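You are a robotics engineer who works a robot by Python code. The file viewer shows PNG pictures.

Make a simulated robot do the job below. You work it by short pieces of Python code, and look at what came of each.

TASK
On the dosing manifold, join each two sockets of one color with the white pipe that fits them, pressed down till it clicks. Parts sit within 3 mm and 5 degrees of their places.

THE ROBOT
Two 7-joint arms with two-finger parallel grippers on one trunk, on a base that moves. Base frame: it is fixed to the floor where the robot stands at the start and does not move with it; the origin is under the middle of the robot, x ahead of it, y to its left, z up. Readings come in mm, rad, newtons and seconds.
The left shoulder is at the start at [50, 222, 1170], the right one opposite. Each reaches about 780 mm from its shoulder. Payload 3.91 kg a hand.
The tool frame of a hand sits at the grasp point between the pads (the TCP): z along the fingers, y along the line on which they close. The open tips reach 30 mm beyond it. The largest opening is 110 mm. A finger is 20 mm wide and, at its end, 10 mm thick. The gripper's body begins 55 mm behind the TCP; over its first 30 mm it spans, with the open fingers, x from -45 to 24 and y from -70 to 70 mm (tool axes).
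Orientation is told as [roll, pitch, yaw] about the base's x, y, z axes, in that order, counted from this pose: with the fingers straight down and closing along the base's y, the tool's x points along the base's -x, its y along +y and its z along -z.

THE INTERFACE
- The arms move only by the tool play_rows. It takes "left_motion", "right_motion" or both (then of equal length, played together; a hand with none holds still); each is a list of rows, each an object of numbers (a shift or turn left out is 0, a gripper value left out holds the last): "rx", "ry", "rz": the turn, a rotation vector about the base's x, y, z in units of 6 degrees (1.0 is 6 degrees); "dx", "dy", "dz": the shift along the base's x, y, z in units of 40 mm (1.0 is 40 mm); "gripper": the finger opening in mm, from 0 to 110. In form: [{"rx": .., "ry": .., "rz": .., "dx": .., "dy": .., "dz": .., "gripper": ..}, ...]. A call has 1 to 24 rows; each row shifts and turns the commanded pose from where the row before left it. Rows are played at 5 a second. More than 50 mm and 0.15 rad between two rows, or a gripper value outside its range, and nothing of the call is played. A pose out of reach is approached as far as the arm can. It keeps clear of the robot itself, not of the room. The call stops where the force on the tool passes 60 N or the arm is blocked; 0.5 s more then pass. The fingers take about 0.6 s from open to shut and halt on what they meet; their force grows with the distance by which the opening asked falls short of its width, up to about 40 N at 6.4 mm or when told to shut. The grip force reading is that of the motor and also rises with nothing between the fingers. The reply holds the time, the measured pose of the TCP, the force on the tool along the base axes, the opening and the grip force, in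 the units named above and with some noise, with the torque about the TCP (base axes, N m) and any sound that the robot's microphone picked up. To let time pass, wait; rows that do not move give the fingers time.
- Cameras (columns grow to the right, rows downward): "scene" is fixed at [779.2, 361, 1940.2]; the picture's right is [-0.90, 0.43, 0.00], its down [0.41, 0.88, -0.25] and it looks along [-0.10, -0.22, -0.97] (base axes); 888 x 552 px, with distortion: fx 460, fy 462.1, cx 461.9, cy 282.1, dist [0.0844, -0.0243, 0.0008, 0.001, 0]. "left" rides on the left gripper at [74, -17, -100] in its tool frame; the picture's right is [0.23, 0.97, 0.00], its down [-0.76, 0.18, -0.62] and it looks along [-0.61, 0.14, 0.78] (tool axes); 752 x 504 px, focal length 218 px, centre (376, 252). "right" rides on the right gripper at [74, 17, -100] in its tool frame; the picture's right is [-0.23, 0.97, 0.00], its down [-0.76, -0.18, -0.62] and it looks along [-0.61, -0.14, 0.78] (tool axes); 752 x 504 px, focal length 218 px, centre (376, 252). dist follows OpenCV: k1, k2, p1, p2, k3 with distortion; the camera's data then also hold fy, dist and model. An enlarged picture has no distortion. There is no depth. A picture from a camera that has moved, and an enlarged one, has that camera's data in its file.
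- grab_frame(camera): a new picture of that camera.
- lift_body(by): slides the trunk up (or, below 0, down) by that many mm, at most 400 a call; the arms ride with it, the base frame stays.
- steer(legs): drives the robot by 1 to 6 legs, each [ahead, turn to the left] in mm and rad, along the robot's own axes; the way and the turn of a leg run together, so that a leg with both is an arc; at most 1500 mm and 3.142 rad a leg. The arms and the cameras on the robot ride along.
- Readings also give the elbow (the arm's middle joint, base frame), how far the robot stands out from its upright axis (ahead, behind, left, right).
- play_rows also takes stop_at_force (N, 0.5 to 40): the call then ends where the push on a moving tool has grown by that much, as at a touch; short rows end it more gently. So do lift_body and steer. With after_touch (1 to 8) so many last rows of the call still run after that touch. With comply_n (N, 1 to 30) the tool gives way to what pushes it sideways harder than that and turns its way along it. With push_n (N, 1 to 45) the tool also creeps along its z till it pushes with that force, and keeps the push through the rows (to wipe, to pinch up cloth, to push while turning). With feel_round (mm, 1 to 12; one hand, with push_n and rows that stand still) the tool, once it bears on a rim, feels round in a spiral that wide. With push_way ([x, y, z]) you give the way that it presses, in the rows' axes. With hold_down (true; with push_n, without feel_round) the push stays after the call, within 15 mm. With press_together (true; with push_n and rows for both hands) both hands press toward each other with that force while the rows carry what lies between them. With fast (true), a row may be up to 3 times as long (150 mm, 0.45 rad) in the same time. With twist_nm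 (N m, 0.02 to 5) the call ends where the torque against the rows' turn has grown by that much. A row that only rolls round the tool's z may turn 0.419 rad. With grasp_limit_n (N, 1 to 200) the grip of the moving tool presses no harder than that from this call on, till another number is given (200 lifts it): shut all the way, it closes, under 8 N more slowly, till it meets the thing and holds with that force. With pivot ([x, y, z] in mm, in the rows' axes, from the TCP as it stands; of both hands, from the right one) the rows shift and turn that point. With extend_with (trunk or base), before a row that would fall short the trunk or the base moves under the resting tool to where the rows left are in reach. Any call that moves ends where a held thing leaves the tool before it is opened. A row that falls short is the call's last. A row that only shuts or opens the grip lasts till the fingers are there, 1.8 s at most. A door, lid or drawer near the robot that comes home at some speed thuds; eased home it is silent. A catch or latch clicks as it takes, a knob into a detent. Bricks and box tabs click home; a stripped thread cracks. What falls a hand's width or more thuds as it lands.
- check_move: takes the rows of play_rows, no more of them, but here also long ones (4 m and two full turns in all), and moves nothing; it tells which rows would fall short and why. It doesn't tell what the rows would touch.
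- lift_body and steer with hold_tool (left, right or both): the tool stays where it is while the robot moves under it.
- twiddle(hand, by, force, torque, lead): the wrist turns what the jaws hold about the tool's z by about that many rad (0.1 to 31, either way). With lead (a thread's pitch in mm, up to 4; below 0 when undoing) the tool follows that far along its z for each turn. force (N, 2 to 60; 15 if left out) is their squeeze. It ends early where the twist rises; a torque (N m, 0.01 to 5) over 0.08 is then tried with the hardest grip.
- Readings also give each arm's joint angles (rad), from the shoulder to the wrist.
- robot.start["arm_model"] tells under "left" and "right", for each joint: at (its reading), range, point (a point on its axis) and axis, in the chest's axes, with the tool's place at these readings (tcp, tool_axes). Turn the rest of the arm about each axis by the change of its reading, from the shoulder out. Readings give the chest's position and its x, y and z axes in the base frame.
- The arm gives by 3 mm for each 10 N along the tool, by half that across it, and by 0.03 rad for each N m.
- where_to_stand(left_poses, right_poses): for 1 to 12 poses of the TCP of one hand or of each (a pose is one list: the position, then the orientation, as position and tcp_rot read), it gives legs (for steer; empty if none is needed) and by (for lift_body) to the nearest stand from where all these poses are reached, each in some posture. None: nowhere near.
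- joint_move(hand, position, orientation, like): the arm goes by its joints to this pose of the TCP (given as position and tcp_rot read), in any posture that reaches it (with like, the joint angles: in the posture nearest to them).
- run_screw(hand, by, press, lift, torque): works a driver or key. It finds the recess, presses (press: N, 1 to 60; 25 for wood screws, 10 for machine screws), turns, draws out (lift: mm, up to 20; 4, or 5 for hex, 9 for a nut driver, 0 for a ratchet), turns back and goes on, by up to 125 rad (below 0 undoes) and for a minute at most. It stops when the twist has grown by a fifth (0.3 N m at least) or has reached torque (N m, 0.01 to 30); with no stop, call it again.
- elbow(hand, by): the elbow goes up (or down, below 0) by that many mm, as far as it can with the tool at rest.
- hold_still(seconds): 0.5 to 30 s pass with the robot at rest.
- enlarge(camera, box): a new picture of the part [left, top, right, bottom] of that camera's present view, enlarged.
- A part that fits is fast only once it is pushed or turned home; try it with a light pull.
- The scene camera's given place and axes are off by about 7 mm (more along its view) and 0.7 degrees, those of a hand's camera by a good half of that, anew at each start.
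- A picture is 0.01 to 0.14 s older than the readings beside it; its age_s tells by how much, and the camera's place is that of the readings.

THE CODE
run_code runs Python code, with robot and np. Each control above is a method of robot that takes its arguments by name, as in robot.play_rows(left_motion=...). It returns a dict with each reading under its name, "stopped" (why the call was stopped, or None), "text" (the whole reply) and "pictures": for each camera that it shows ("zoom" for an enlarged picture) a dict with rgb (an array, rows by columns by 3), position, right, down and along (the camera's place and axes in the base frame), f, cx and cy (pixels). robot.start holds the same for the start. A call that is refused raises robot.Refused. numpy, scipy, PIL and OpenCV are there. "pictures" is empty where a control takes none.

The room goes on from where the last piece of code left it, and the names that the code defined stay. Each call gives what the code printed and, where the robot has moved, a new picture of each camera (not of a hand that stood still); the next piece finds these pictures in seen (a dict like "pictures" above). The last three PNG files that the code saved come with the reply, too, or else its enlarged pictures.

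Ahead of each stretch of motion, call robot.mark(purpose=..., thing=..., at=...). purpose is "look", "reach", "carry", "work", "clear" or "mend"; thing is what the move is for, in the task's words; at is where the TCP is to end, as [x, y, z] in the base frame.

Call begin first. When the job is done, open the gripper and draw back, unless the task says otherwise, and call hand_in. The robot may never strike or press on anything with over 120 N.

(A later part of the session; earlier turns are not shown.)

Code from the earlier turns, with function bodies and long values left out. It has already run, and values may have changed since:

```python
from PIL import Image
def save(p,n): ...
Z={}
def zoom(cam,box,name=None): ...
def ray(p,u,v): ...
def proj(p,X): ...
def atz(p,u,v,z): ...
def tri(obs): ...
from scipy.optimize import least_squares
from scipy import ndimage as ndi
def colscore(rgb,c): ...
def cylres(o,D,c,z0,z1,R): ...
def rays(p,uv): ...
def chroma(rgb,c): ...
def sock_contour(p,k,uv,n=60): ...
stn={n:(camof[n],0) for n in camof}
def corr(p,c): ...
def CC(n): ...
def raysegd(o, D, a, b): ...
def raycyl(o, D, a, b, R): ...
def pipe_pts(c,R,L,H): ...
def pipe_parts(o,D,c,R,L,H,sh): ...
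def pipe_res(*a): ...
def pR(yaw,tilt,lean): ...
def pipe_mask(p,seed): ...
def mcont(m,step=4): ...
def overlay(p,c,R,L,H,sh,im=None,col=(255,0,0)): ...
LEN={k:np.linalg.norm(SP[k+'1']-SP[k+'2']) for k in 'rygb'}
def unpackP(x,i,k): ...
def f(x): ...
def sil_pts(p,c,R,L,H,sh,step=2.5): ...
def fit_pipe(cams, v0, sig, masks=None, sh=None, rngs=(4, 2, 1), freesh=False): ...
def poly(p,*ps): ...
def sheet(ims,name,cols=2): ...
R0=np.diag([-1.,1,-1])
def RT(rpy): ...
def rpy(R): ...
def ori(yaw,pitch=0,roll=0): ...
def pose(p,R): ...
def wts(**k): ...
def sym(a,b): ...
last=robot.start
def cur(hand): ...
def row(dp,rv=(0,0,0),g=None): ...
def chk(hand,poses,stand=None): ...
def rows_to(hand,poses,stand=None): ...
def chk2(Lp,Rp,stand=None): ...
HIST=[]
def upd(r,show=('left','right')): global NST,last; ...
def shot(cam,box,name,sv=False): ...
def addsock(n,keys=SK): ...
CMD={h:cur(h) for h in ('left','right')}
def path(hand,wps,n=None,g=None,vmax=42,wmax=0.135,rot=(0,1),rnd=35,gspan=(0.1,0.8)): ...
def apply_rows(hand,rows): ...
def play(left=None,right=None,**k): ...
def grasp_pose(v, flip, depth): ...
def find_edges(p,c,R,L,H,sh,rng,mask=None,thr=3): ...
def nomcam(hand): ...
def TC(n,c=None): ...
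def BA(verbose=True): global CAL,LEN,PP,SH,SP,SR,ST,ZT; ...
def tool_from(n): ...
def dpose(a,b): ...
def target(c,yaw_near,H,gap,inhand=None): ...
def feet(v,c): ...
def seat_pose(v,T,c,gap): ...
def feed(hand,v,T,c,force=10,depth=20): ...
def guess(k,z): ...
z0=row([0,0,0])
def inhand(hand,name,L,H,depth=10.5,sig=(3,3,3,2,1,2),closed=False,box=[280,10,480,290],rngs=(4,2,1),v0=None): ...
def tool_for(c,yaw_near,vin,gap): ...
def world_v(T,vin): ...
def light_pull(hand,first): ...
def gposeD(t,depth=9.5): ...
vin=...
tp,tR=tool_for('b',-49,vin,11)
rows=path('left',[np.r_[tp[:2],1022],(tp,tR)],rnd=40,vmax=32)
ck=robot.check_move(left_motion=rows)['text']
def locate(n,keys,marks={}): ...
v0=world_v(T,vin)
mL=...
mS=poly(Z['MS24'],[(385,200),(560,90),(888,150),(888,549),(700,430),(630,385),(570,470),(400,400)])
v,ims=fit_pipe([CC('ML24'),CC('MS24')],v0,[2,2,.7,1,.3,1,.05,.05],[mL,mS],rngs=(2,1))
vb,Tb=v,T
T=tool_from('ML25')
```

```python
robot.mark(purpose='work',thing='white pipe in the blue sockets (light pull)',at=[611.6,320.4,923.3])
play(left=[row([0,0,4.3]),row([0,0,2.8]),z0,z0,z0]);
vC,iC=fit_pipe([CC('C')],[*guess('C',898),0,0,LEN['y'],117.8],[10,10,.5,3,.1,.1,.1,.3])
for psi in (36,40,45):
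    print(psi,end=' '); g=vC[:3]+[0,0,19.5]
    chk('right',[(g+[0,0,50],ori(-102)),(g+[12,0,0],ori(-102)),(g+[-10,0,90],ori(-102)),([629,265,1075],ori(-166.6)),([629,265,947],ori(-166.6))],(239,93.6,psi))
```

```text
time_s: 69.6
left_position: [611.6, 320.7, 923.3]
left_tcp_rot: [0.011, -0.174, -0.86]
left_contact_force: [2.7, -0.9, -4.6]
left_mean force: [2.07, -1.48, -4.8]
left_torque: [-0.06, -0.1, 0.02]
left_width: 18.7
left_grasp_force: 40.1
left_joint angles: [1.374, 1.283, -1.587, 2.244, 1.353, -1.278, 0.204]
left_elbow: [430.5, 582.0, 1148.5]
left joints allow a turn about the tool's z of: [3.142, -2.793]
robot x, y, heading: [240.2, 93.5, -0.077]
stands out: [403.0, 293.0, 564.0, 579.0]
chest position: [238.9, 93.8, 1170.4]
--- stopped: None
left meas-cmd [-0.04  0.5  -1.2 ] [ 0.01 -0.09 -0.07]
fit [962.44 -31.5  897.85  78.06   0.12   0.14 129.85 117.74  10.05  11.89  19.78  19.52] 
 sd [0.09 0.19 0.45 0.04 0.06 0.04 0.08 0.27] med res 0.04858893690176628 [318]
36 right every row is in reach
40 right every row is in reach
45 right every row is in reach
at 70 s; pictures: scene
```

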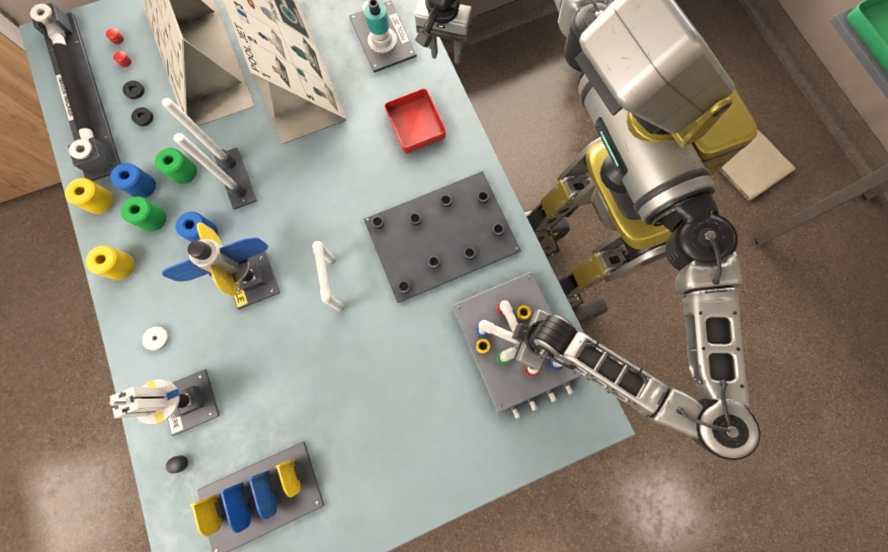

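```python
p0=CMD['left'][0].copy(); p0[2]-=1.5
sv=CMD['left']; CMD['left']=(p0,sv[1]); rows=[row([0,0,-1.5],g=34),row([0,0,0],g=34)]+path('left',[(p0+[0,0,110],sv[1])],vmax=34); CMD['left']=sv
ck=robot.check_move(left_motion=rows)['text']; print(ck)
robot.mark(purpose='clear',thing='white pipe in the blue sockets',at=(p0+[0,0,110]).round(1).tolist())
r=play(left=rows)
gp,gR=grasp_pose(np.r_[vC[:4],0,0],True,10.5)
if not r['stopped'] and 'heard' not in r['text']:
    robot.mark(purpose='reach',thing='white pipe for the yellow sockets',at=gp.round(1).tolist())
    r=upd(robot.steer(legs=[[0,float(np.radians(43)-last['robot x, y, heading'][2])]]))
    CMD={h:cur(h) for h in ('left','right')}
    pre=gp+[0,0,48]; rows=path('right',[pre+[-15,0,35],(pre,gR)],g=56,rnd=40,vmax=36)
    ck=robot.check_move(right_motion=rows)['text']; print(ck)
    if not r['stopped'] and ck.startswith('every'):
        play(right=rows)
        shot('right',[270,40,490,300],'CR29'); shot('scene',[465,290,575,385],'MS29')
        vC2,ims=fit_pipe([CC('CR29')],[*vC[:4],0,0,LEN['y'],117.8],[10,10,10,3,.15,.15,.05,.1],rngs=(4,2,1)); sheet(ims+[Z['MS29']['rgb']],'ov.png')
        T=tool_from('CR29'); print(vC2[:4]-vC[:4],'cam-cmd',dpose(T,CMD['right']),'cam-read',dpose(T,cur('right')))
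```

```text
every row is in reach
time_s: 71.4
left_position: [611.2, 320.5, 1032.1]
left_tcp_rot: [0.011, -0.174, -0.86]
left_contact_force: [0.1, 0.3, 0.0]
left_torque: [0.03, -0.01, 0.02]
left_width: 33.9
left_grasp_force: 0.0
left_joint angles: [1.574, 1.286, -1.379, 2.251, 1.653, -1.552, 0.194]
left_elbow: [431.2, 582.6, 1172.4]
left joints allow a turn about the tool's z of: [3.142, -2.793]
robot x, y, heading: [240.2, 93.6, -0.077]
stands out: [402.0, 293.0, 566.0, 579.0]
chest position: [238.4, 93.8, 1170.5]
--- stopped: None
left meas-cmd [-0.44  0.3  -0.9 ] [ 0.01 -0.09 -0.07]
time_s: 74.0
left_position: [328.6, 521.2, 1031.8]
left_tcp_rot: [0.01, -0.174, -0.047]
left_contact_force: [-0.3, 1.2, 0.1]
left_torque: [0.0, -0.01, -0.02]
left_width: 33.9
left_grasp_force: 0.2
left_joint angles: [1.573, 1.286, -1.381, 2.25, 1.651, -1.55, 0.192]
left_elbow: [16.8, 568.5, 1175.9]
right_position: [728.6, -24.8, 1039.1]
right_tcp_rot: [-0.003, -0.006, -1.432]
right_contact_force: [0.6, -0.9, -0.1]
right_torque: [-0.01, 0.01, -0.01]
right_width: 43.5
right_grasp_force: 0.0
right_joint angles: [1.546, 1.733, -1.333, 2.166, -1.449, 1.751, -0.529]
right_elbow: [599.7, -275.3, 1177.6]
robot x, y, heading: [238.7, 91.3, 0.735]
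stands out: [403.0, 293.0, 566.0, 579.0]
chest position: [238.6, 93.6, 1170.5]
--- stopped: None
every row is in reach
time_s: 76.1
right_position: [964.2, -30.7, 964.4]
right_tcp_rot: [-0.001, -0.003, -1.779]
right_contact_force: [1.1, -0.5, -0.6]
right_torque: [0.02, -0.04, 0.02]
right_width: 54.5
right_grasp_force: 0.0
right_joint angles: [1.407, 1.178, -1.36, 0.941, -1.658, 1.585, -0.874]
right_elbow: [699.9, -146.9, 1154.6]
right joints allow a turn about the tool's z of: [3.84, -2.094]
robot x, y, heading: [238.7, 91.3, 0.735]
stands out: [550.0, 293.0, 566.0, 639.0]
chest position: [238.5, 93.8, 1170.5]
--- stopped: None
right meas-cmd [ 1.76  0.8  -0.95] [-0.16  0.09  0.01]
fit [961.74 -30.84 899.25  78.03  -0.09  -0.06 129.89 117.81  10.05  11.89  19.78  19.52] 
 sd [0.05 0.1  0.18 0.04 0.06 0.04 0.05 0.1 ] med res 0.0466115713164632 [223]
[-0.71  0.66  1.4  -0.03] cam-cmd (array([ 2.59,  0.88, -0.2 ]), array([-0.11,  0.03, -0.13])) cam-read (array([0.84, 0.08, 0.75]), array([ 0.05, -0.06, -0.14]))
at 76 s; pictures: scene, right, left, ov.png
```

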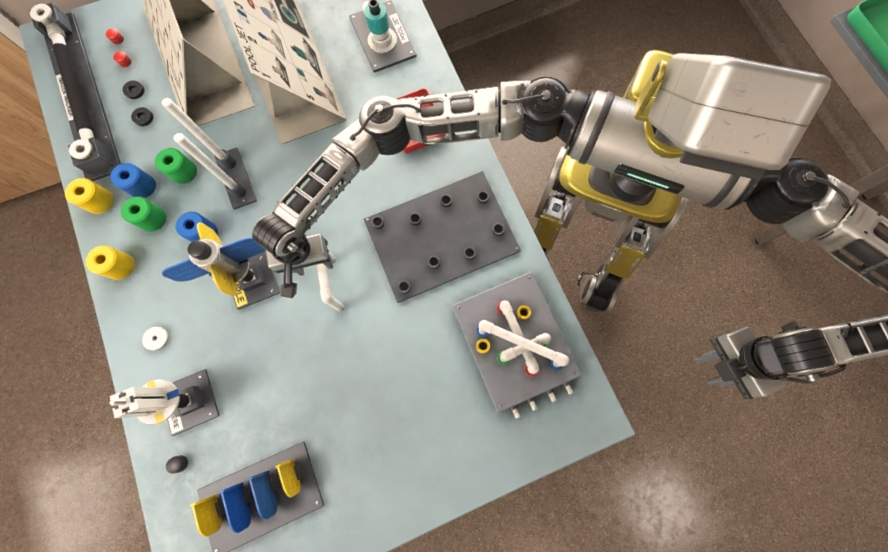

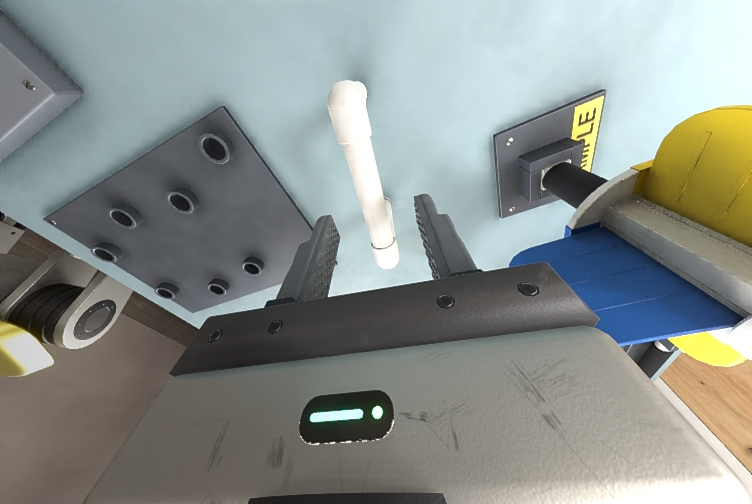

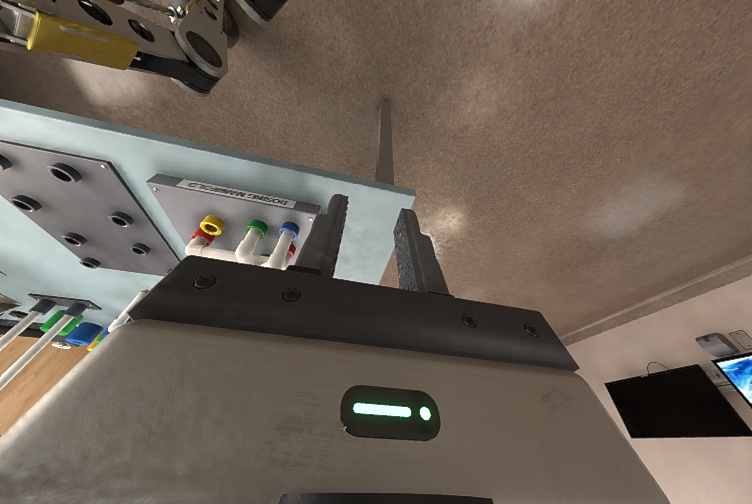

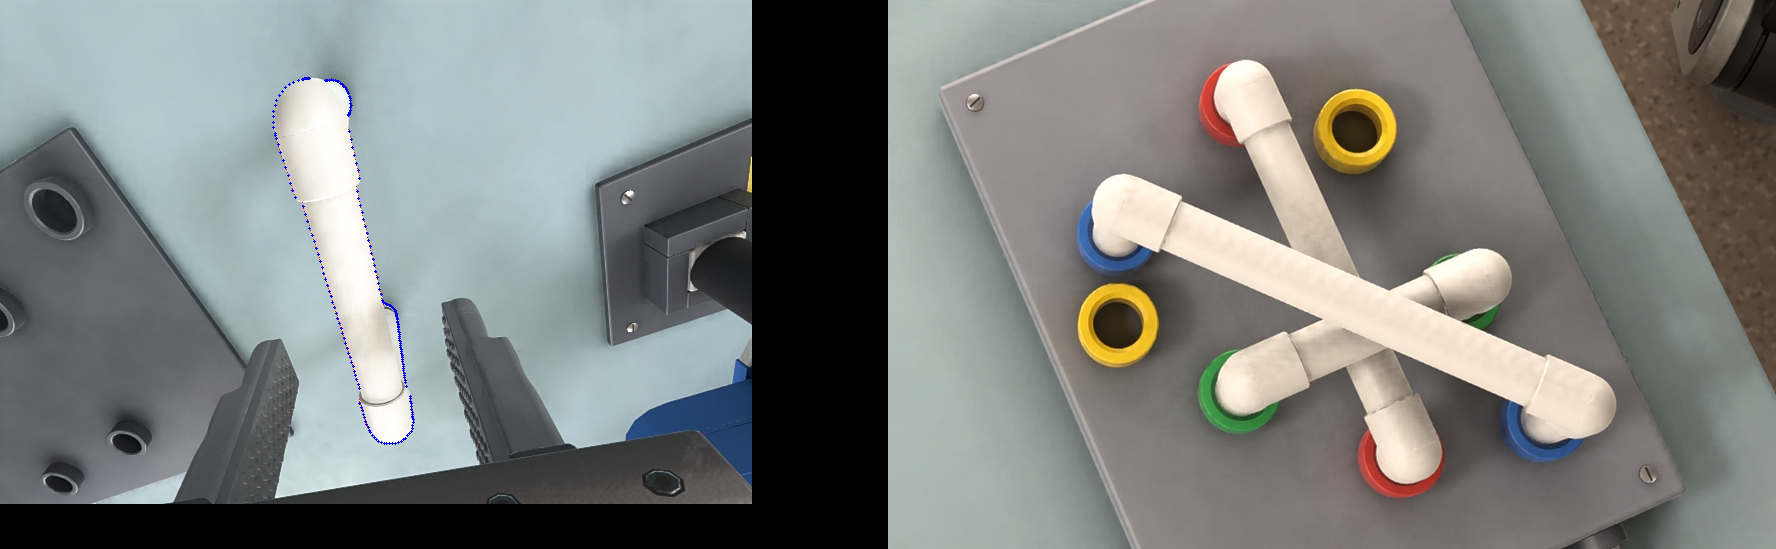

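```python
shot('right',None,'R29')
print('rocket foot',tri([(CC('R29'),556,176),(CC('DS'),198,122)]))
print('fin root top',tri([(CC('R29'),746,321),(CC('DS'),139,65)]))
for uv in [(510,263),(530,246),(570,235)]:
    o,d=ray(CC('R29'),*uv); print([ (o+d*(y-o[1])/d[1]).round(0) for y in (-120,-135)])
for uv in [(241,62),(225,42),(200,40)]:
    o,d=ray(CC('DS'),*uv); print([ (o+d*(y-o[1])/d[1]).round(0) for y in (-120,-135)])
print(tri([(CC('R29'),510,263),(CC('DS'),240,56)]))
gp,gR=grasp_pose(np.r_[vC2[:4],0,0],True,10.5)
print('body corners',[(gp+gR@[x,y,-55]).round(0) for x in(-45,24) for y in(-70,70)])
```

```text
rocket foot (array([1144.87, -130.97,  820.13]), [1.2, 1.2])
fin root top (array([1118.98, -125.58, 1004.87]), [2.5, 2.5])
[array([1047., -120.,  930.]), array([1052., -135.,  918.])]
[array([1068., -120.,  919.]), array([1075., -135.,  905.])]
[array([1097., -120.,  921.]), array([1106., -135.,  907.])]
[array([1045., -120.,  939.]), array([1053., -135.,  908.])]
[array([1038., -120.,  992.]), array([1046., -135.,  963.])]
[array([1052., -120., 1016.]), array([1061., -135.,  988.])]
(array([1051.36, -138.67,  914.4 ]), [1.6, 1.6])
body corners [array([884., -60., 974.]), array([1021.,  -89.,  974.]), array([898.,   7., 974.]), array([1035.,  -22.,  974.])]
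at 76 s; pictures: none, as the robot has not moved
```

```python
CMD['right']=T
play(right=path('right',[(gp+[0.3,0,0.5],gR)],n=5,g=34,gspan=(.3,1)))
v,ims=inhand('right','CR30',LEN['y'],117.8,sig=(3,3,3,2,.4,.4),box=[270,20,480,300])
if abs(v[1])<3 and abs(v[2]+19.5)<3:
    U=CMD['right'][1]@R0
    play(right=[row(U@[0,v[1],(v[2]+19.5)*.7],g=26),row([0,0,0],g=0)])
    vin,im2=inhand('right','CR31',LEN['y'],117.8,sig=(2,3,1,1,.3,1),box=[270,20,480,300],v0=[v[0],0,-19.5,0,v[4],0]); ims+=im2
sheet(ims,'ov.png')
```

```text
time_s: 77.5
right_position: [959.5, -31.6, 917.0]
right_tcp_rot: [0.001, 0.002, -1.779]
right_contact_force: [-0.1, -0.1, 0.1]
right_torque: [0.03, 0.07, 0.0]
right_width: 33.7
right_grasp_force: 0.0
right_joint angles: [1.299, 1.182, -1.37, 0.951, -1.625, 1.468, -0.866]
right_elbow: [698.6, -150.0, 1136.9]
right joints allow a turn about the tool's z of: [3.84, -2.094]
robot x, y, heading: [238.7, 91.3, 0.735]
stands out: [546.0, 293.0, 566.0, 636.0]
chest position: [238.4, 93.8, 1170.5]
--- stopped: None
right meas-cmd [-2.54 -0.76 -2.25] [ 0.1  -0.08  0.04]
fit [ -0.15   0.57 -20.15   0.09  -0.01  -0.18 129.9  117.8   10.05  11.89  19.78  19.52] 
 sd [0.11 0.08 0.43 0.05 0.1  0.06 0.01 0.01] med res 0.05755169802357645 [158]
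time_s: 78.4
right_position: [959.4, -31.5, 916.9]
right_tcp_rot: [0.001, 0.002, -1.779]
right_contact_force: [0.2, -0.3, -0.1]
right_torque: [0.01, 0.06, -0.03]
right_width: 18.7
right_grasp_force: 39.9
right_joint angles: [1.299, 1.182, -1.37, 0.951, -1.625, 1.468, -0.866]
right_elbow: [698.6, -150.0, 1136.9]
right joints allow a turn about the tool's z of: [3.84, -2.094]
robot x, y, heading: [238.7, 91.3, 0.735]
stands out: [546.0, 293.0, 566.0, 636.0]
chest position: [238.4, 93.8, 1170.5]
--- stopped: None
right meas-cmd [-3.19 -0.54 -1.89] [ 0.1  -0.08  0.04]
fit [ -0.09  -0.3  -19.93  -0.04  -0.03   0.21 129.9  117.8   10.05  11.89  19.78  19.52] 
 sd [0.11 0.14 0.58 0.12 0.08 0.08 0.01 0.01] med res 0.04287503310830426 [103]
at 78 s; pictures: scene, right, ov.png
```

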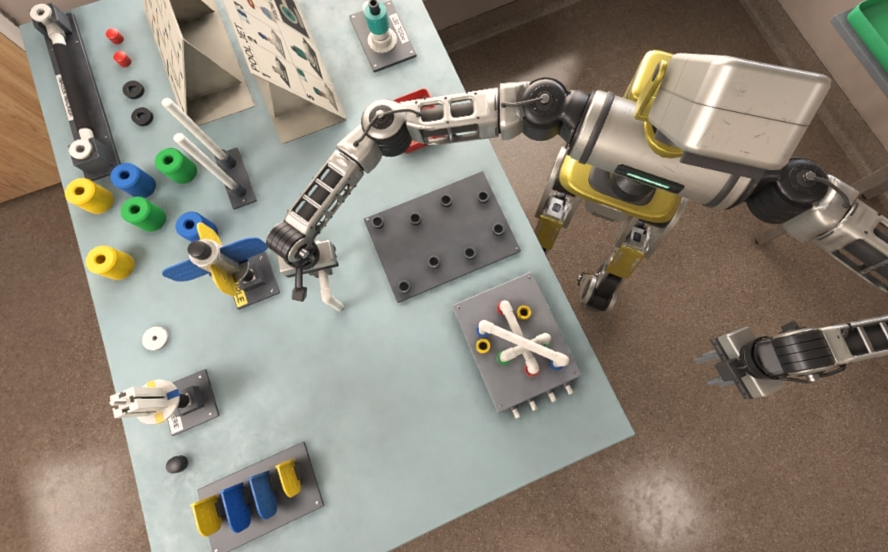

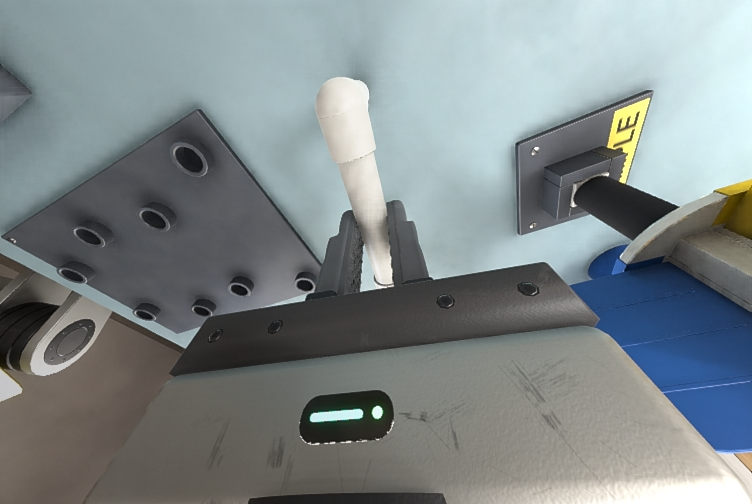

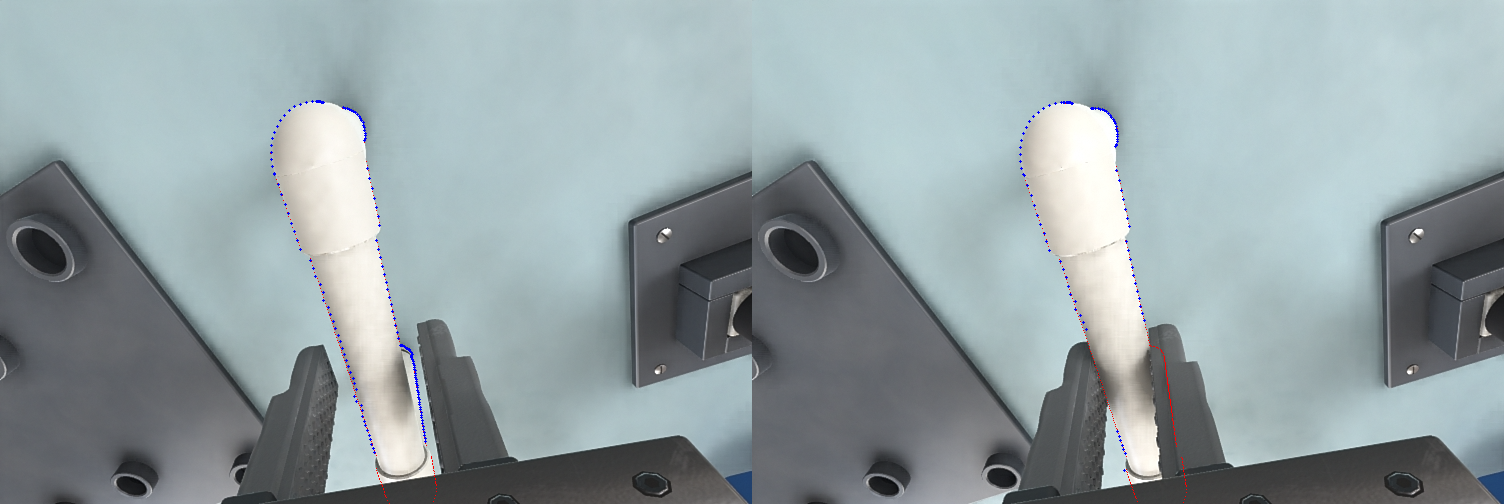

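```python
T=tool_from('CR31'); CMD['right']=((T[0]+cur('right')[0])/2+[.5,0,0],cur('right')[1]); p0=CMD['right'][0]
tp,tR=tool_for('y',-166,vin,11); print(tp,np.degrees(rpy(tR)))
rows=path('right',[p0+[-8,4,55],np.r_[tp[:2]+[110,-95],1080],np.r_[tp[:2],1082],(tp,tR)],rot=(.12,.72),rnd=35,vmax=36); print(len(rows))
ck=robot.check_move(right_motion=rows)['text']; print(ck)
if ck.startswith('every'):
    robot.mark(purpose='carry',thing='white pipe for the yellow sockets',at=(tp-[0,0,28.4]).round(1).tolist())
    play(right=rows)
    shot('right',[170,0,620,300],'MR32',1); shot('scene',[465,290,575,385],'MS32',1); shot('left',[140,165,330,290],'ML32',1)
```

```text
[629.3  264.99 976.43] [  -0.21    0.03 -166.54]
19
every row is in reach
time_s: 82.6
right_position: [630.3, 264.1, 976.0]
right_tcp_rot: [-0.004, 0.001, -2.906]
right_contact_force: [0.2, 0.1, -0.7]
right_torque: [0.0, 0.05, -0.04]
right_width: 18.7
right_grasp_force: 39.7
right_joint angles: [1.522, 0.709, -1.524, 1.939, -1.6, 1.593, 1.728]
right_elbow: [721.0, -8.3, 1158.9]
right joints allow a turn about the tool's z of: [1.222, -4.712]
robot x, y, heading: [238.7, 91.3, 0.735]
stands out: [486.0, 293.0, 566.0, 460.0]
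chest position: [238.8, 93.5, 1169.2]
--- stopped: None
right meas-cmd [ 1.   -0.89 -0.43] [ 0.03 -0.02  0.04]
at 83 s; pictures: scene, right, MR32.png, MS32.png, ML32.png
```

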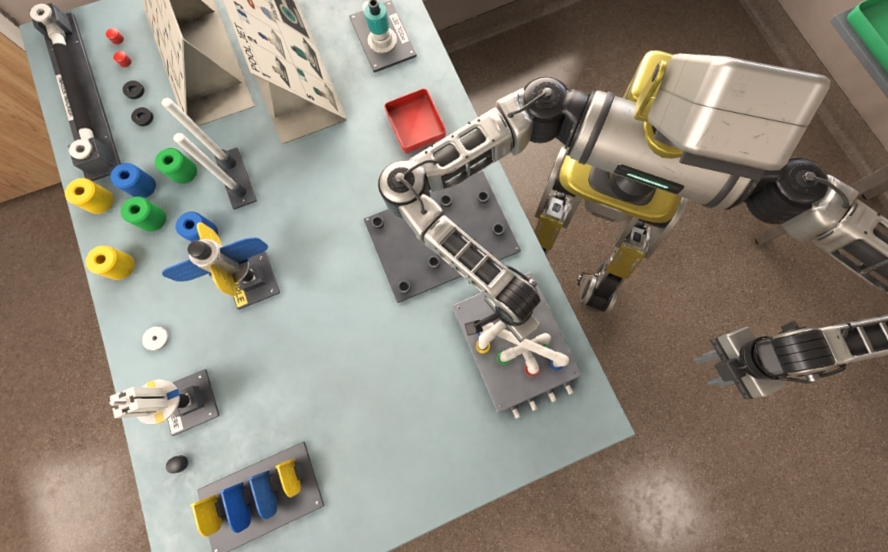

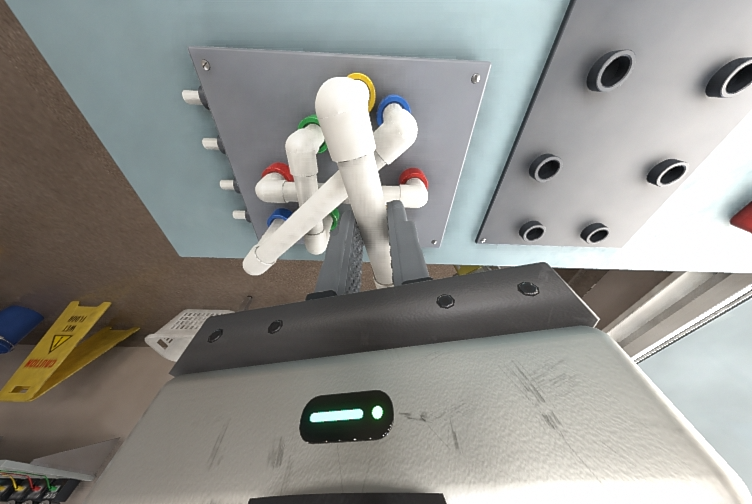

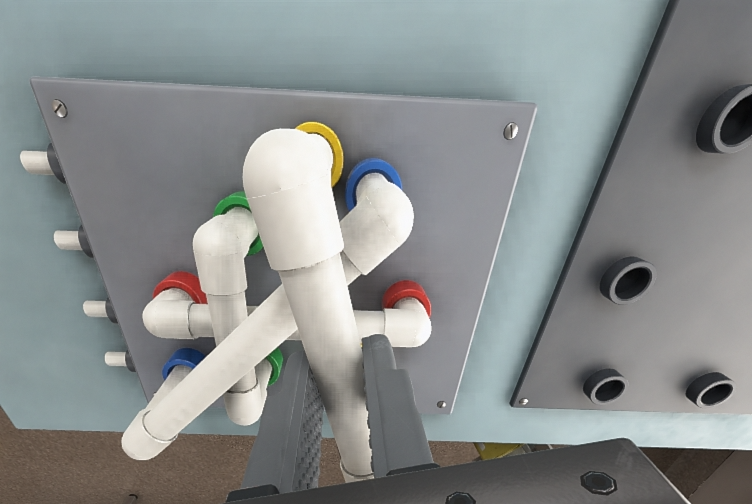

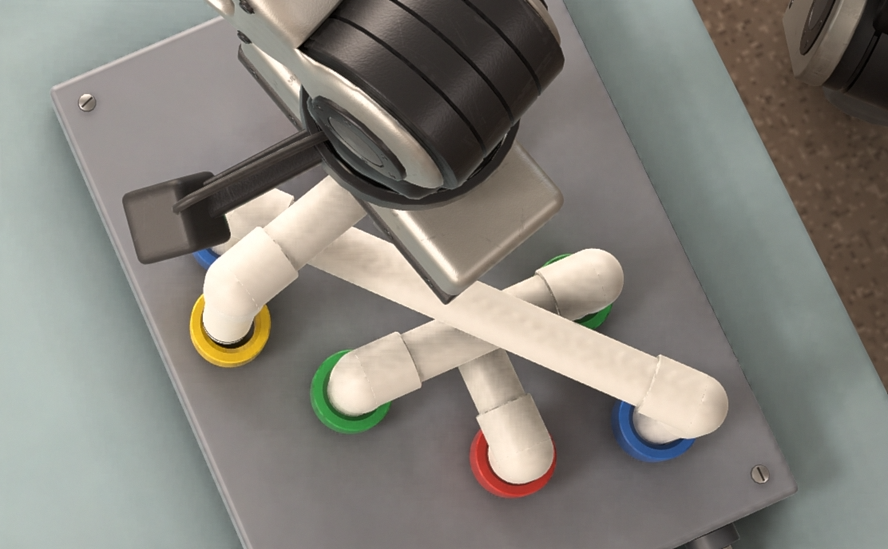

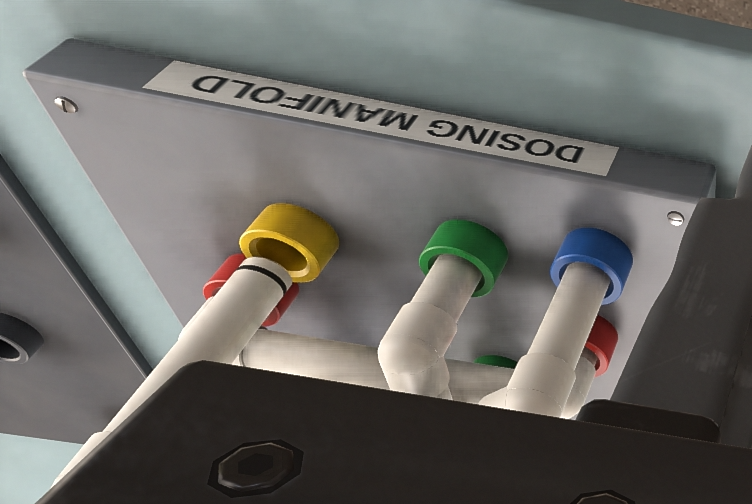

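```python
locate('MR32',['y2','b2','r1','r2','b1','g2'],{'s3':(59.5,108.5),'s2':(511,131),'s1':(441.5,404.5)})
locate('ML32',['y1','g1','b1'],{'s1':(65,104.5),'s4':(675,218)})
T=tool_from('MR32'); print('cam-cmd',dpose(T,CMD['right']),'cam-read',dpose(T,cur('right')))
v0=world_v(T,vin); print(v0,'\n',feet(v0,'y'))
mR=poly(Z['MR32'],[(260,275),(360,200),(420,340),(450,504),(220,504)],[(235,205),(262,205),(270,260),(240,260)])
mS=poly(Z['MS32'],[(200,240),(280,180),(330,170),(250,0),(600,0),(560,300),(290,275),(270,230),(225,262)])
mL=poly(Z['ML32'],[(0,504),(190,358),(235,358),(240,322),(500,330),(500,504)])
v,ims=fit_pipe([CC('MR32'),CC('MS32'),CC('ML32')],v0,[2,2,.7,1,.3,1,.05,.1],[mR,mS,mL],rngs=(2,1)); print(feet(v,'y')); print('in hand',T[1].T@(v[:3]-T[0])); sheet(ims,'ov.png')
```

```text
MR32 loc [ 1.06 -0.84  0.61  2.03  0.16  0.06] ['y2', 'b2', 'r1', 'r2', 'b1', 'g2'] res 0.2370603232637056 [-0.83 -0.9  -0.8  -0.51 -0.49 -0.09]
ML32 loc [ 0.65 -0.49 -0.21  0.74  0.31 -0.39] ['y1', 'g1', 'b1'] res 0.08790205188499912 [-0.01  0.13 -0.27  0.53]
cam-cmd (array([ 1.25, -0.95, -1.08]), array([ 0.02, -0.05, -0.08])) cam-read (array([ 0.25, -0.06, -0.65]), array([-0.01, -0.03, -0.12]))
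[ 630.58  264.44  955.41 -166.66    0.06   -0.    129.9   117.8 ] 
 [[ 1.36 -0.82  9.85]
 [ 1.4  -1.    9.98]]
fit [ 630.7   264.66  955.11 -166.83   -0.02    0.08  129.9   117.8    10.05   11.89   19.78   19.52] 
 sd [0.11 0.11 0.19 0.07 0.06 0.06 0.05 0.1 ] med res 0.0729327503772911 [65, 89, 64]
[[ 1.31 -0.62  9.64]
 [ 1.44 -1.17  9.59]]
in hand [ 0.26 -0.5  20.24]
at 83 s; pictures: ov.png
```

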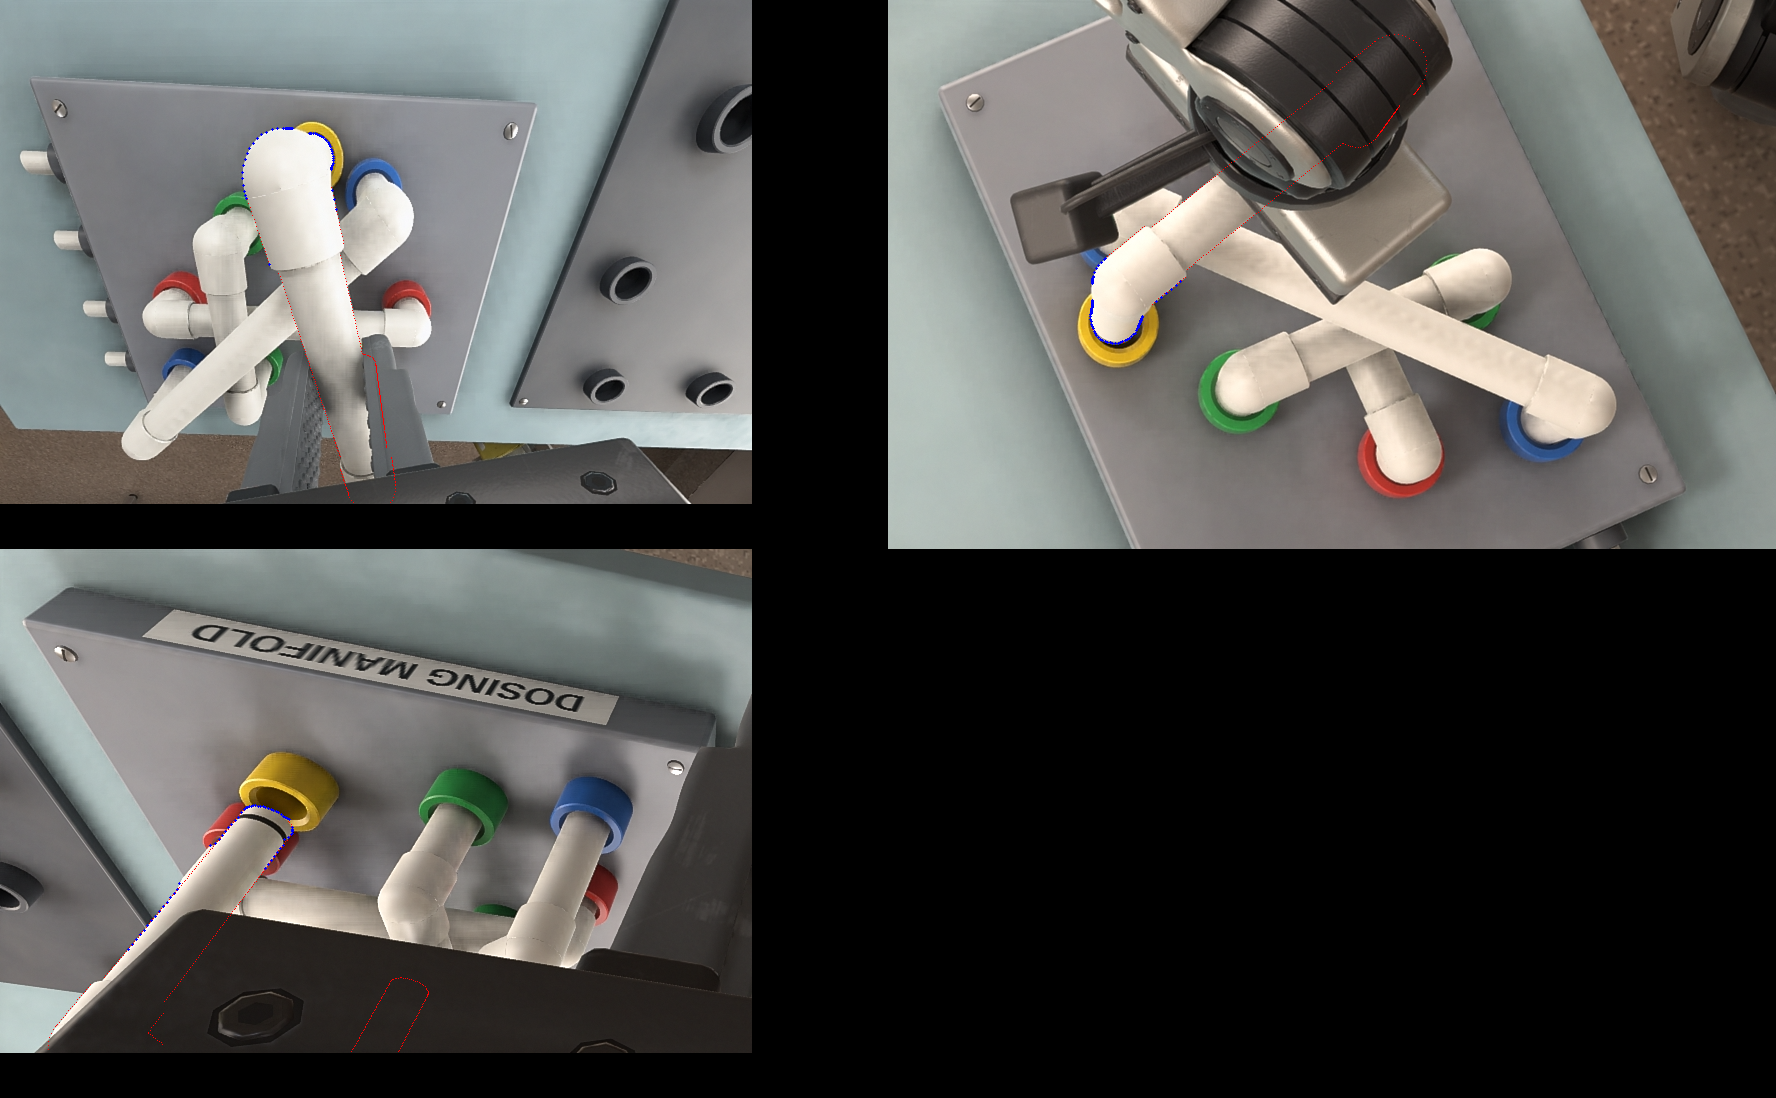

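```python
vy,Ty=v,T
robot.mark(purpose='work',thing='white pipe into the yellow sockets',at=seat_pose(v,T,'y',-17.4)[0].round(1).tolist())
feed('right',v,T,'y',force=18,depth=23.5);
shot('right',[170,0,620,300],'MR33'); shot('left',[140,165,330,290],'ML33')
locate('MR33',['y2','b2','r1','r2','b1','g2']); T=tool_from('MR33'); print('depth',T[0][2]-Ty[0][2]+feet(vy,'y')[:,2].mean(),dpose(T,CMD['right']))
sheet([Z['MR33']['rgb'],Z['ML33']['rgb']],'ov.png')
```

```text
time_s: 84.8
right_position: [627.9, 265.3, 948.9]
right_tcp_rot: [-0.004, 0.001, -2.906]
right_contact_force: [-0.1, -1.7, 14.4]
right_torque: [-0.17, 0.08, -0.02]
right_width: 18.7
right_grasp_force: 39.4
right_joint angles: [1.47, 0.702, -1.553, 1.93, -1.662, 1.548, 1.73]
right_elbow: [720.3, -8.2, 1143.5]
right joints allow a turn about the tool's z of: [1.222, -4.712]
robot x, y, heading: [238.7, 91.2, 0.735]
stands out: [485.0, 293.0, 566.0, 457.0]
chest position: [237.5, 92.9, 1168.5]
heard: snap
--- stopped: None
right meas-cmd [-1.27  0.57  6.67] [-0.07  0.04 -0.13]
depth in socket 16.832560538233338
MR33 loc [ 0.79 -0.66 -0.52  0.64  0.65 -0.14] ['y2', 'b2', 'r1', 'r2', 'b1', 'g2'] res 0.2597152301701321 []
depth -17.424064784631923 (array([-0.41,  0.43,  6.08]), array([-0.13, -0.02, -0.27]))
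at 85 s; pictures: scene, right, ov.png
```

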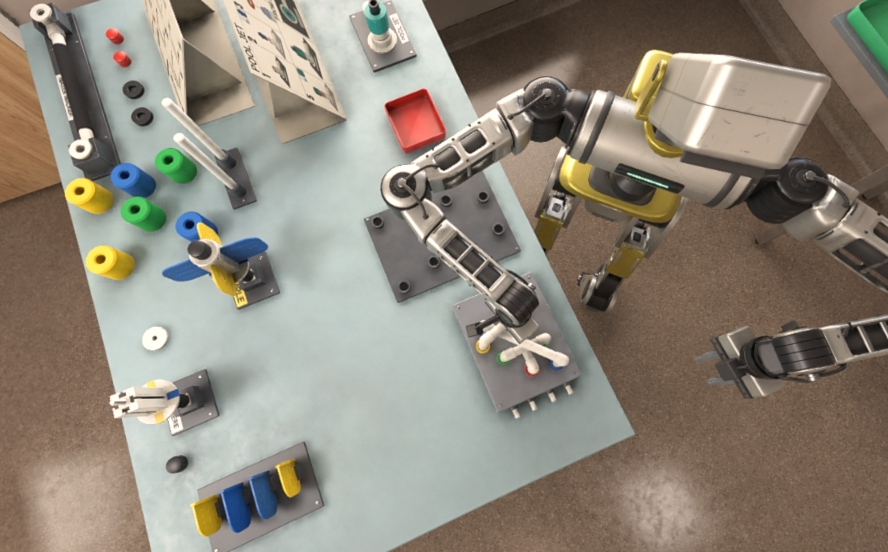

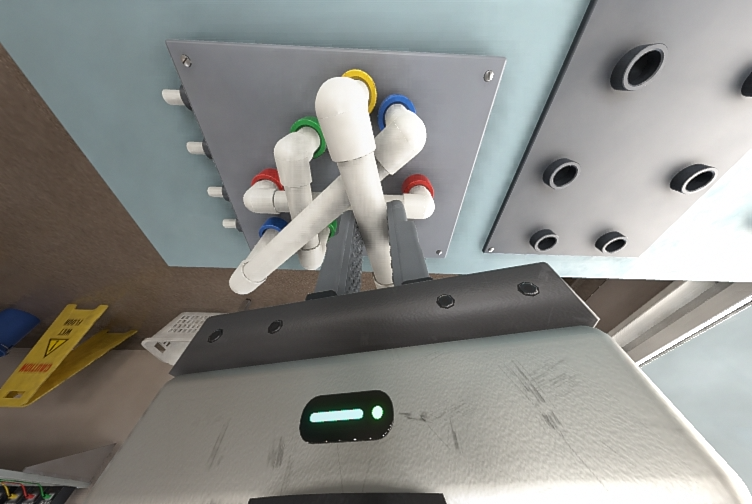

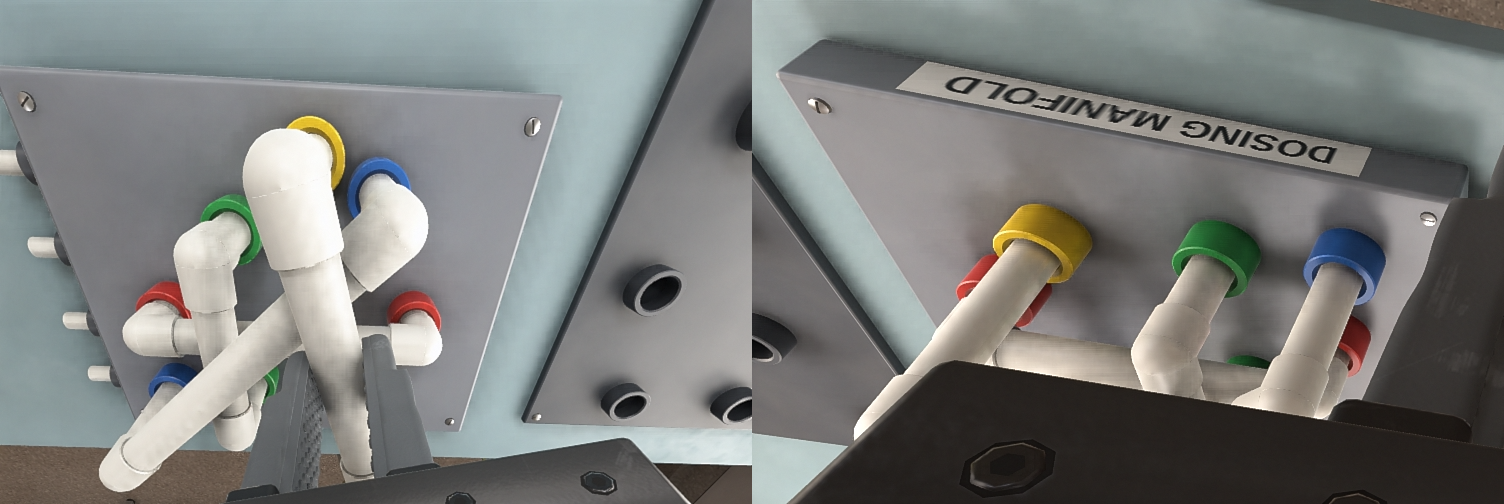

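```python
robot.mark(purpose='work',thing='white pipe in the yellow sockets (light pull)',at=[628.5,265,948.5])
play(right=[row([0,0,4.4]),row([0,0,2.9]),z0,z0,z0]);
```

```text
time_s: 85.9
right_position: [628.0, 265.3, 948.9]
right_tcp_rot: [-0.006, 0.001, -2.906]
right_contact_force: [-2.4, 3.1, -4.8]
right_mean force: [-2.39, 2.02, -3.95]
right_torque: [0.02, -0.06, -0.03]
right_width: 18.7
right_grasp_force: 39.9
right_joint angles: [1.47, 0.703, -1.553, 1.936, -1.66, 1.55, 1.731]
right_elbow: [720.3, -8.2, 1143.5]
right joints allow a turn about the tool's z of: [1.222, -4.712]
robot x, y, heading: [238.6, 91.3, 0.735]
stands out: [485.0, 293.0, 566.0, 457.0]
chest position: [239.5, 93.0, 1167.9]
--- stopped: None
right meas-cmd [-1.17  0.57 -0.63] [ 0.04  0.06 -0.13]
at 86 s; pictures: scene
```

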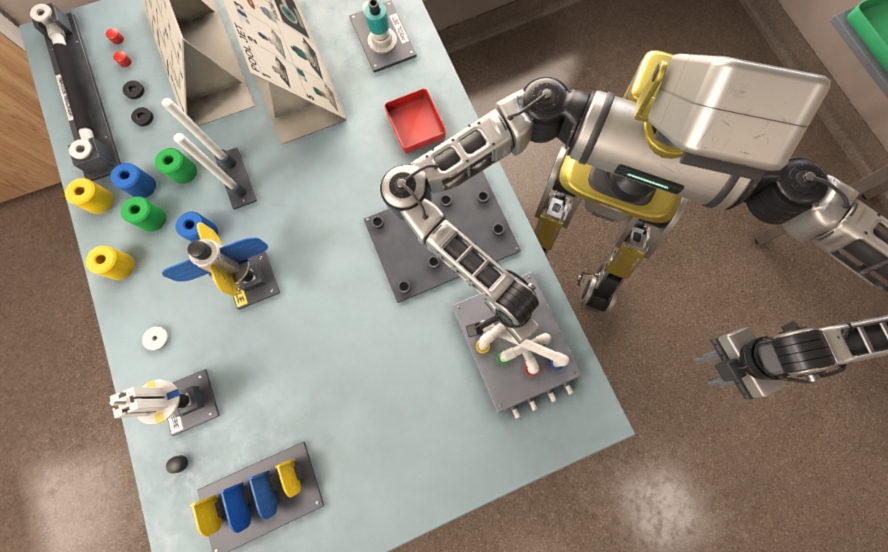

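```python
p0=CMD['right'][0]+[-.4,.3,-1.3]; sv=CMD['right']; CMD['right']=(p0,sv[1]); w0=last['right_width']; last['right_width']=34
end=np.array([680,130,1085.])
rows=[row([-.4,.3,-1.3],g=34),row([0,0,0],g=34)]+path('right',[p0+[0,0,70],(end,sv[1])],rnd=35,g=80,gspan=(.35,.9),vmax=36); CMD['right']=sv
ck=robot.check_move(right_motion=rows)['text']; print(ck)
if ck.startswith('every'):
    robot.mark(purpose='clear',thing='white pipe in the yellow sockets',at=end.tolist())
    play(right=rows)
    shot('scene',[465,290,575,385],'MS35',1); shot('right',[0,0,400,290],'MR35',1); shot('scene',None,'S35')
    d=np.abs(ndi.gaussian_filter(Z['S35']['rgb'].astype(float)-Z['S0']['rgb'].astype(float),(1,1,0))).max(2)
    Image.fromarray(np.clip(d*4,0,255).astype(np.uint8)).save('diff.png')
```

```text
every row is in reach
time_s: 88.3
right_position: [678.4, 127.9, 1085.7]
right_tcp_rot: [-0.01, -0.001, -2.897]
right_contact_force: [0.0, -0.2, 0.0]
right_torque: [0.02, -0.01, 0.03]
right_width: 80.1
right_grasp_force: 0.1
right_joint angles: [1.714, 1.176, -1.339, 2.122, -1.326, 1.838, 1.478]
right_elbow: [701.3, -150.1, 1192.5]
right joints allow a turn about the tool's z of: [1.571, -4.363]
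robot x, y, heading: [238.7, 91.3, 0.735]
stands out: [431.0, 293.0, 566.0, 555.0]
chest position: [239.6, 92.6, 1167.7]
--- stopped: None
right meas-cmd [-1.6 -2.1  0.7] [0.23 0.23 0.39]
at 88 s; pictures: scene, right, MS35.png, MR35.png, diff.png
```

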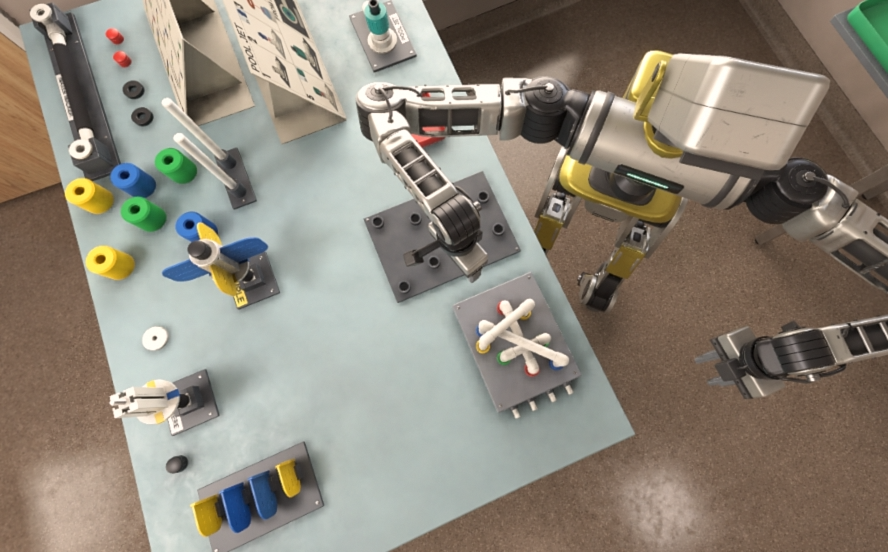

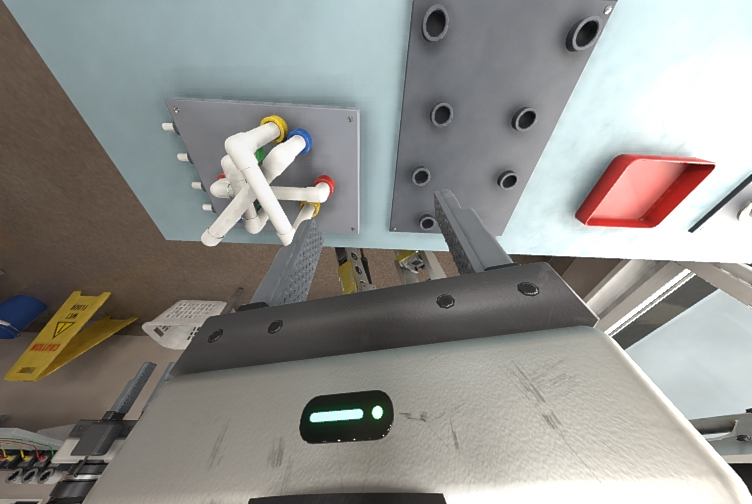

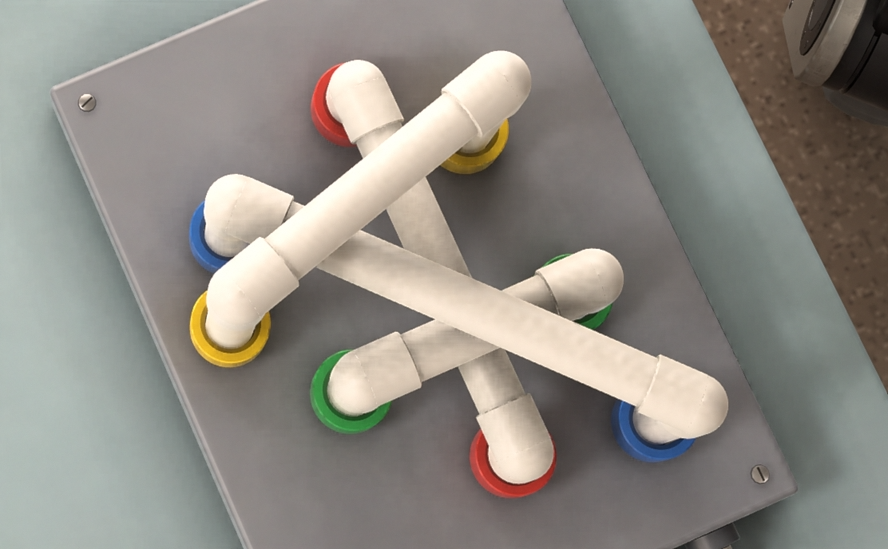

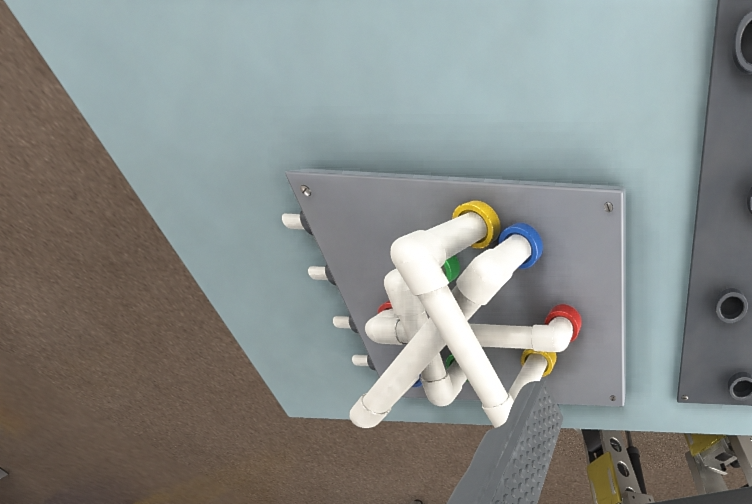

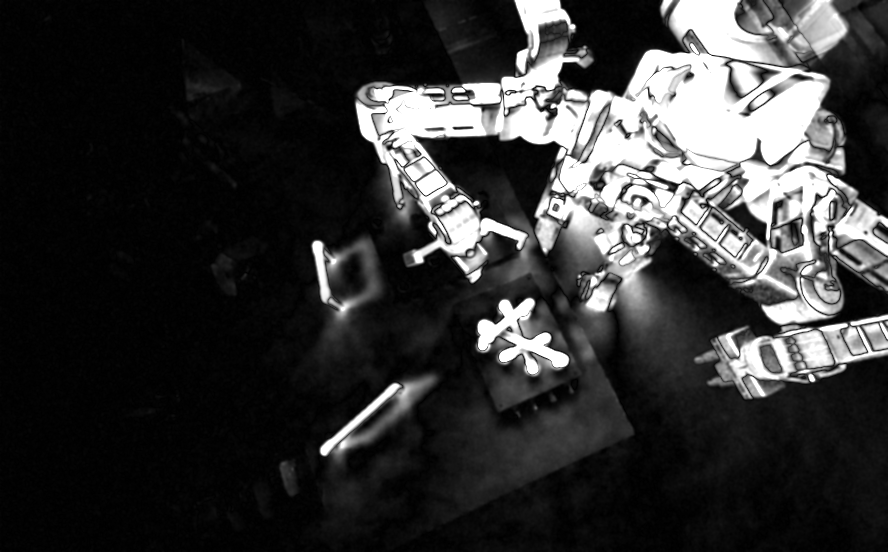

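```python
shot('right',[160,95,370,255],'MR36'); locate('MR36',['y2','b2','r1','y1'])
out=[]
for c,H in zip('rgby',(43,67.9,92.8,117.8)):
    cd,yaw=target(c,0,H,-17.4)
    v,ims=fit_pipe([CC('MS35'),CC('MR36')],[*cd,yaw,0,0,LEN[c],H],[3,3,3,2,2,.3,.05,.01],rngs=(2,1))
    print(c,'off seat',v[:3]-cd,'yaw/tilt',v[3]-yaw,v[4]); out.append(ims[1])
sheet(out,'ov.png')
print([(h['time_s'],[l for l in h['text'].split('\n') if l.startswith('heard')]) for h in HIST if 'heard' in h['text']])
```

```text
MR36 loc [ 0.68 -1.01 -0.87  1.11  0.46  1.04] ['y2', 'b2', 'r1', 'y1'] res 0.17364510637862143 []
fit [608.14 298.84 853.16  87.72   0.34   0.32 160.06  43.    10.05  11.89  19.78  19.52] 
 sd [0.06 0.07 0.16 0.05 0.14 0.21 0.05 0.01] med res 0.06544600746760794 [150, 150]
r off seat [ 0.09  0.11 -0.14] yaw/tilt -0.09668366035297993 0.3449611743074601
fit [609.26 328.86 877.7   -2.22   0.11  -0.08 100.07  67.9   10.05  11.89  19.78  19.52] 
 sd [0.1  0.04 0.13 0.06 0.17 0.11 0.05 0.01] med res 0.06650828888031211 [138, 97]
g off seat [ 0.08  0.15 -0.5 ] yaw/tilt -0.023528020228370305 0.11377693510436745
fit [613.88 318.55 901.89 -49.24   0.18  -0.06 191.23  92.8   10.05  11.89  19.78  19.52] 
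 sd [0.06 0.07 0.18 0.02 0.1  0.06 0.05 0.01] med res 0.07983138486807367 [226, 219]
b off seat [ 0.08  0.02 -1.21] yaw/tilt 0.05480914371849366 0.17801836539055904
fit [629.11 265.44 928.15  13.32  -0.06  -0.05 129.84 117.8   10.05  11.89  19.78  19.52] 
 sd [0.1  0.05 0.1  0.03 0.07 0.04 0.05 0.01] med res 0.08845629157038458 [224, 258]
y off seat [-0.2   0.05  0.05] yaw/tilt -0.10731097144716273 -0.05536767295582713
[(15.6, ['heard: snap']), (31.4, ['heard: snap']), (32.2, ['heard: pop']), (35.3, ['heard: snap']), (68.6, ['heard: snap']), (84.8, ['heard: snap'])]
at 88 s; pictures: ov.png
```

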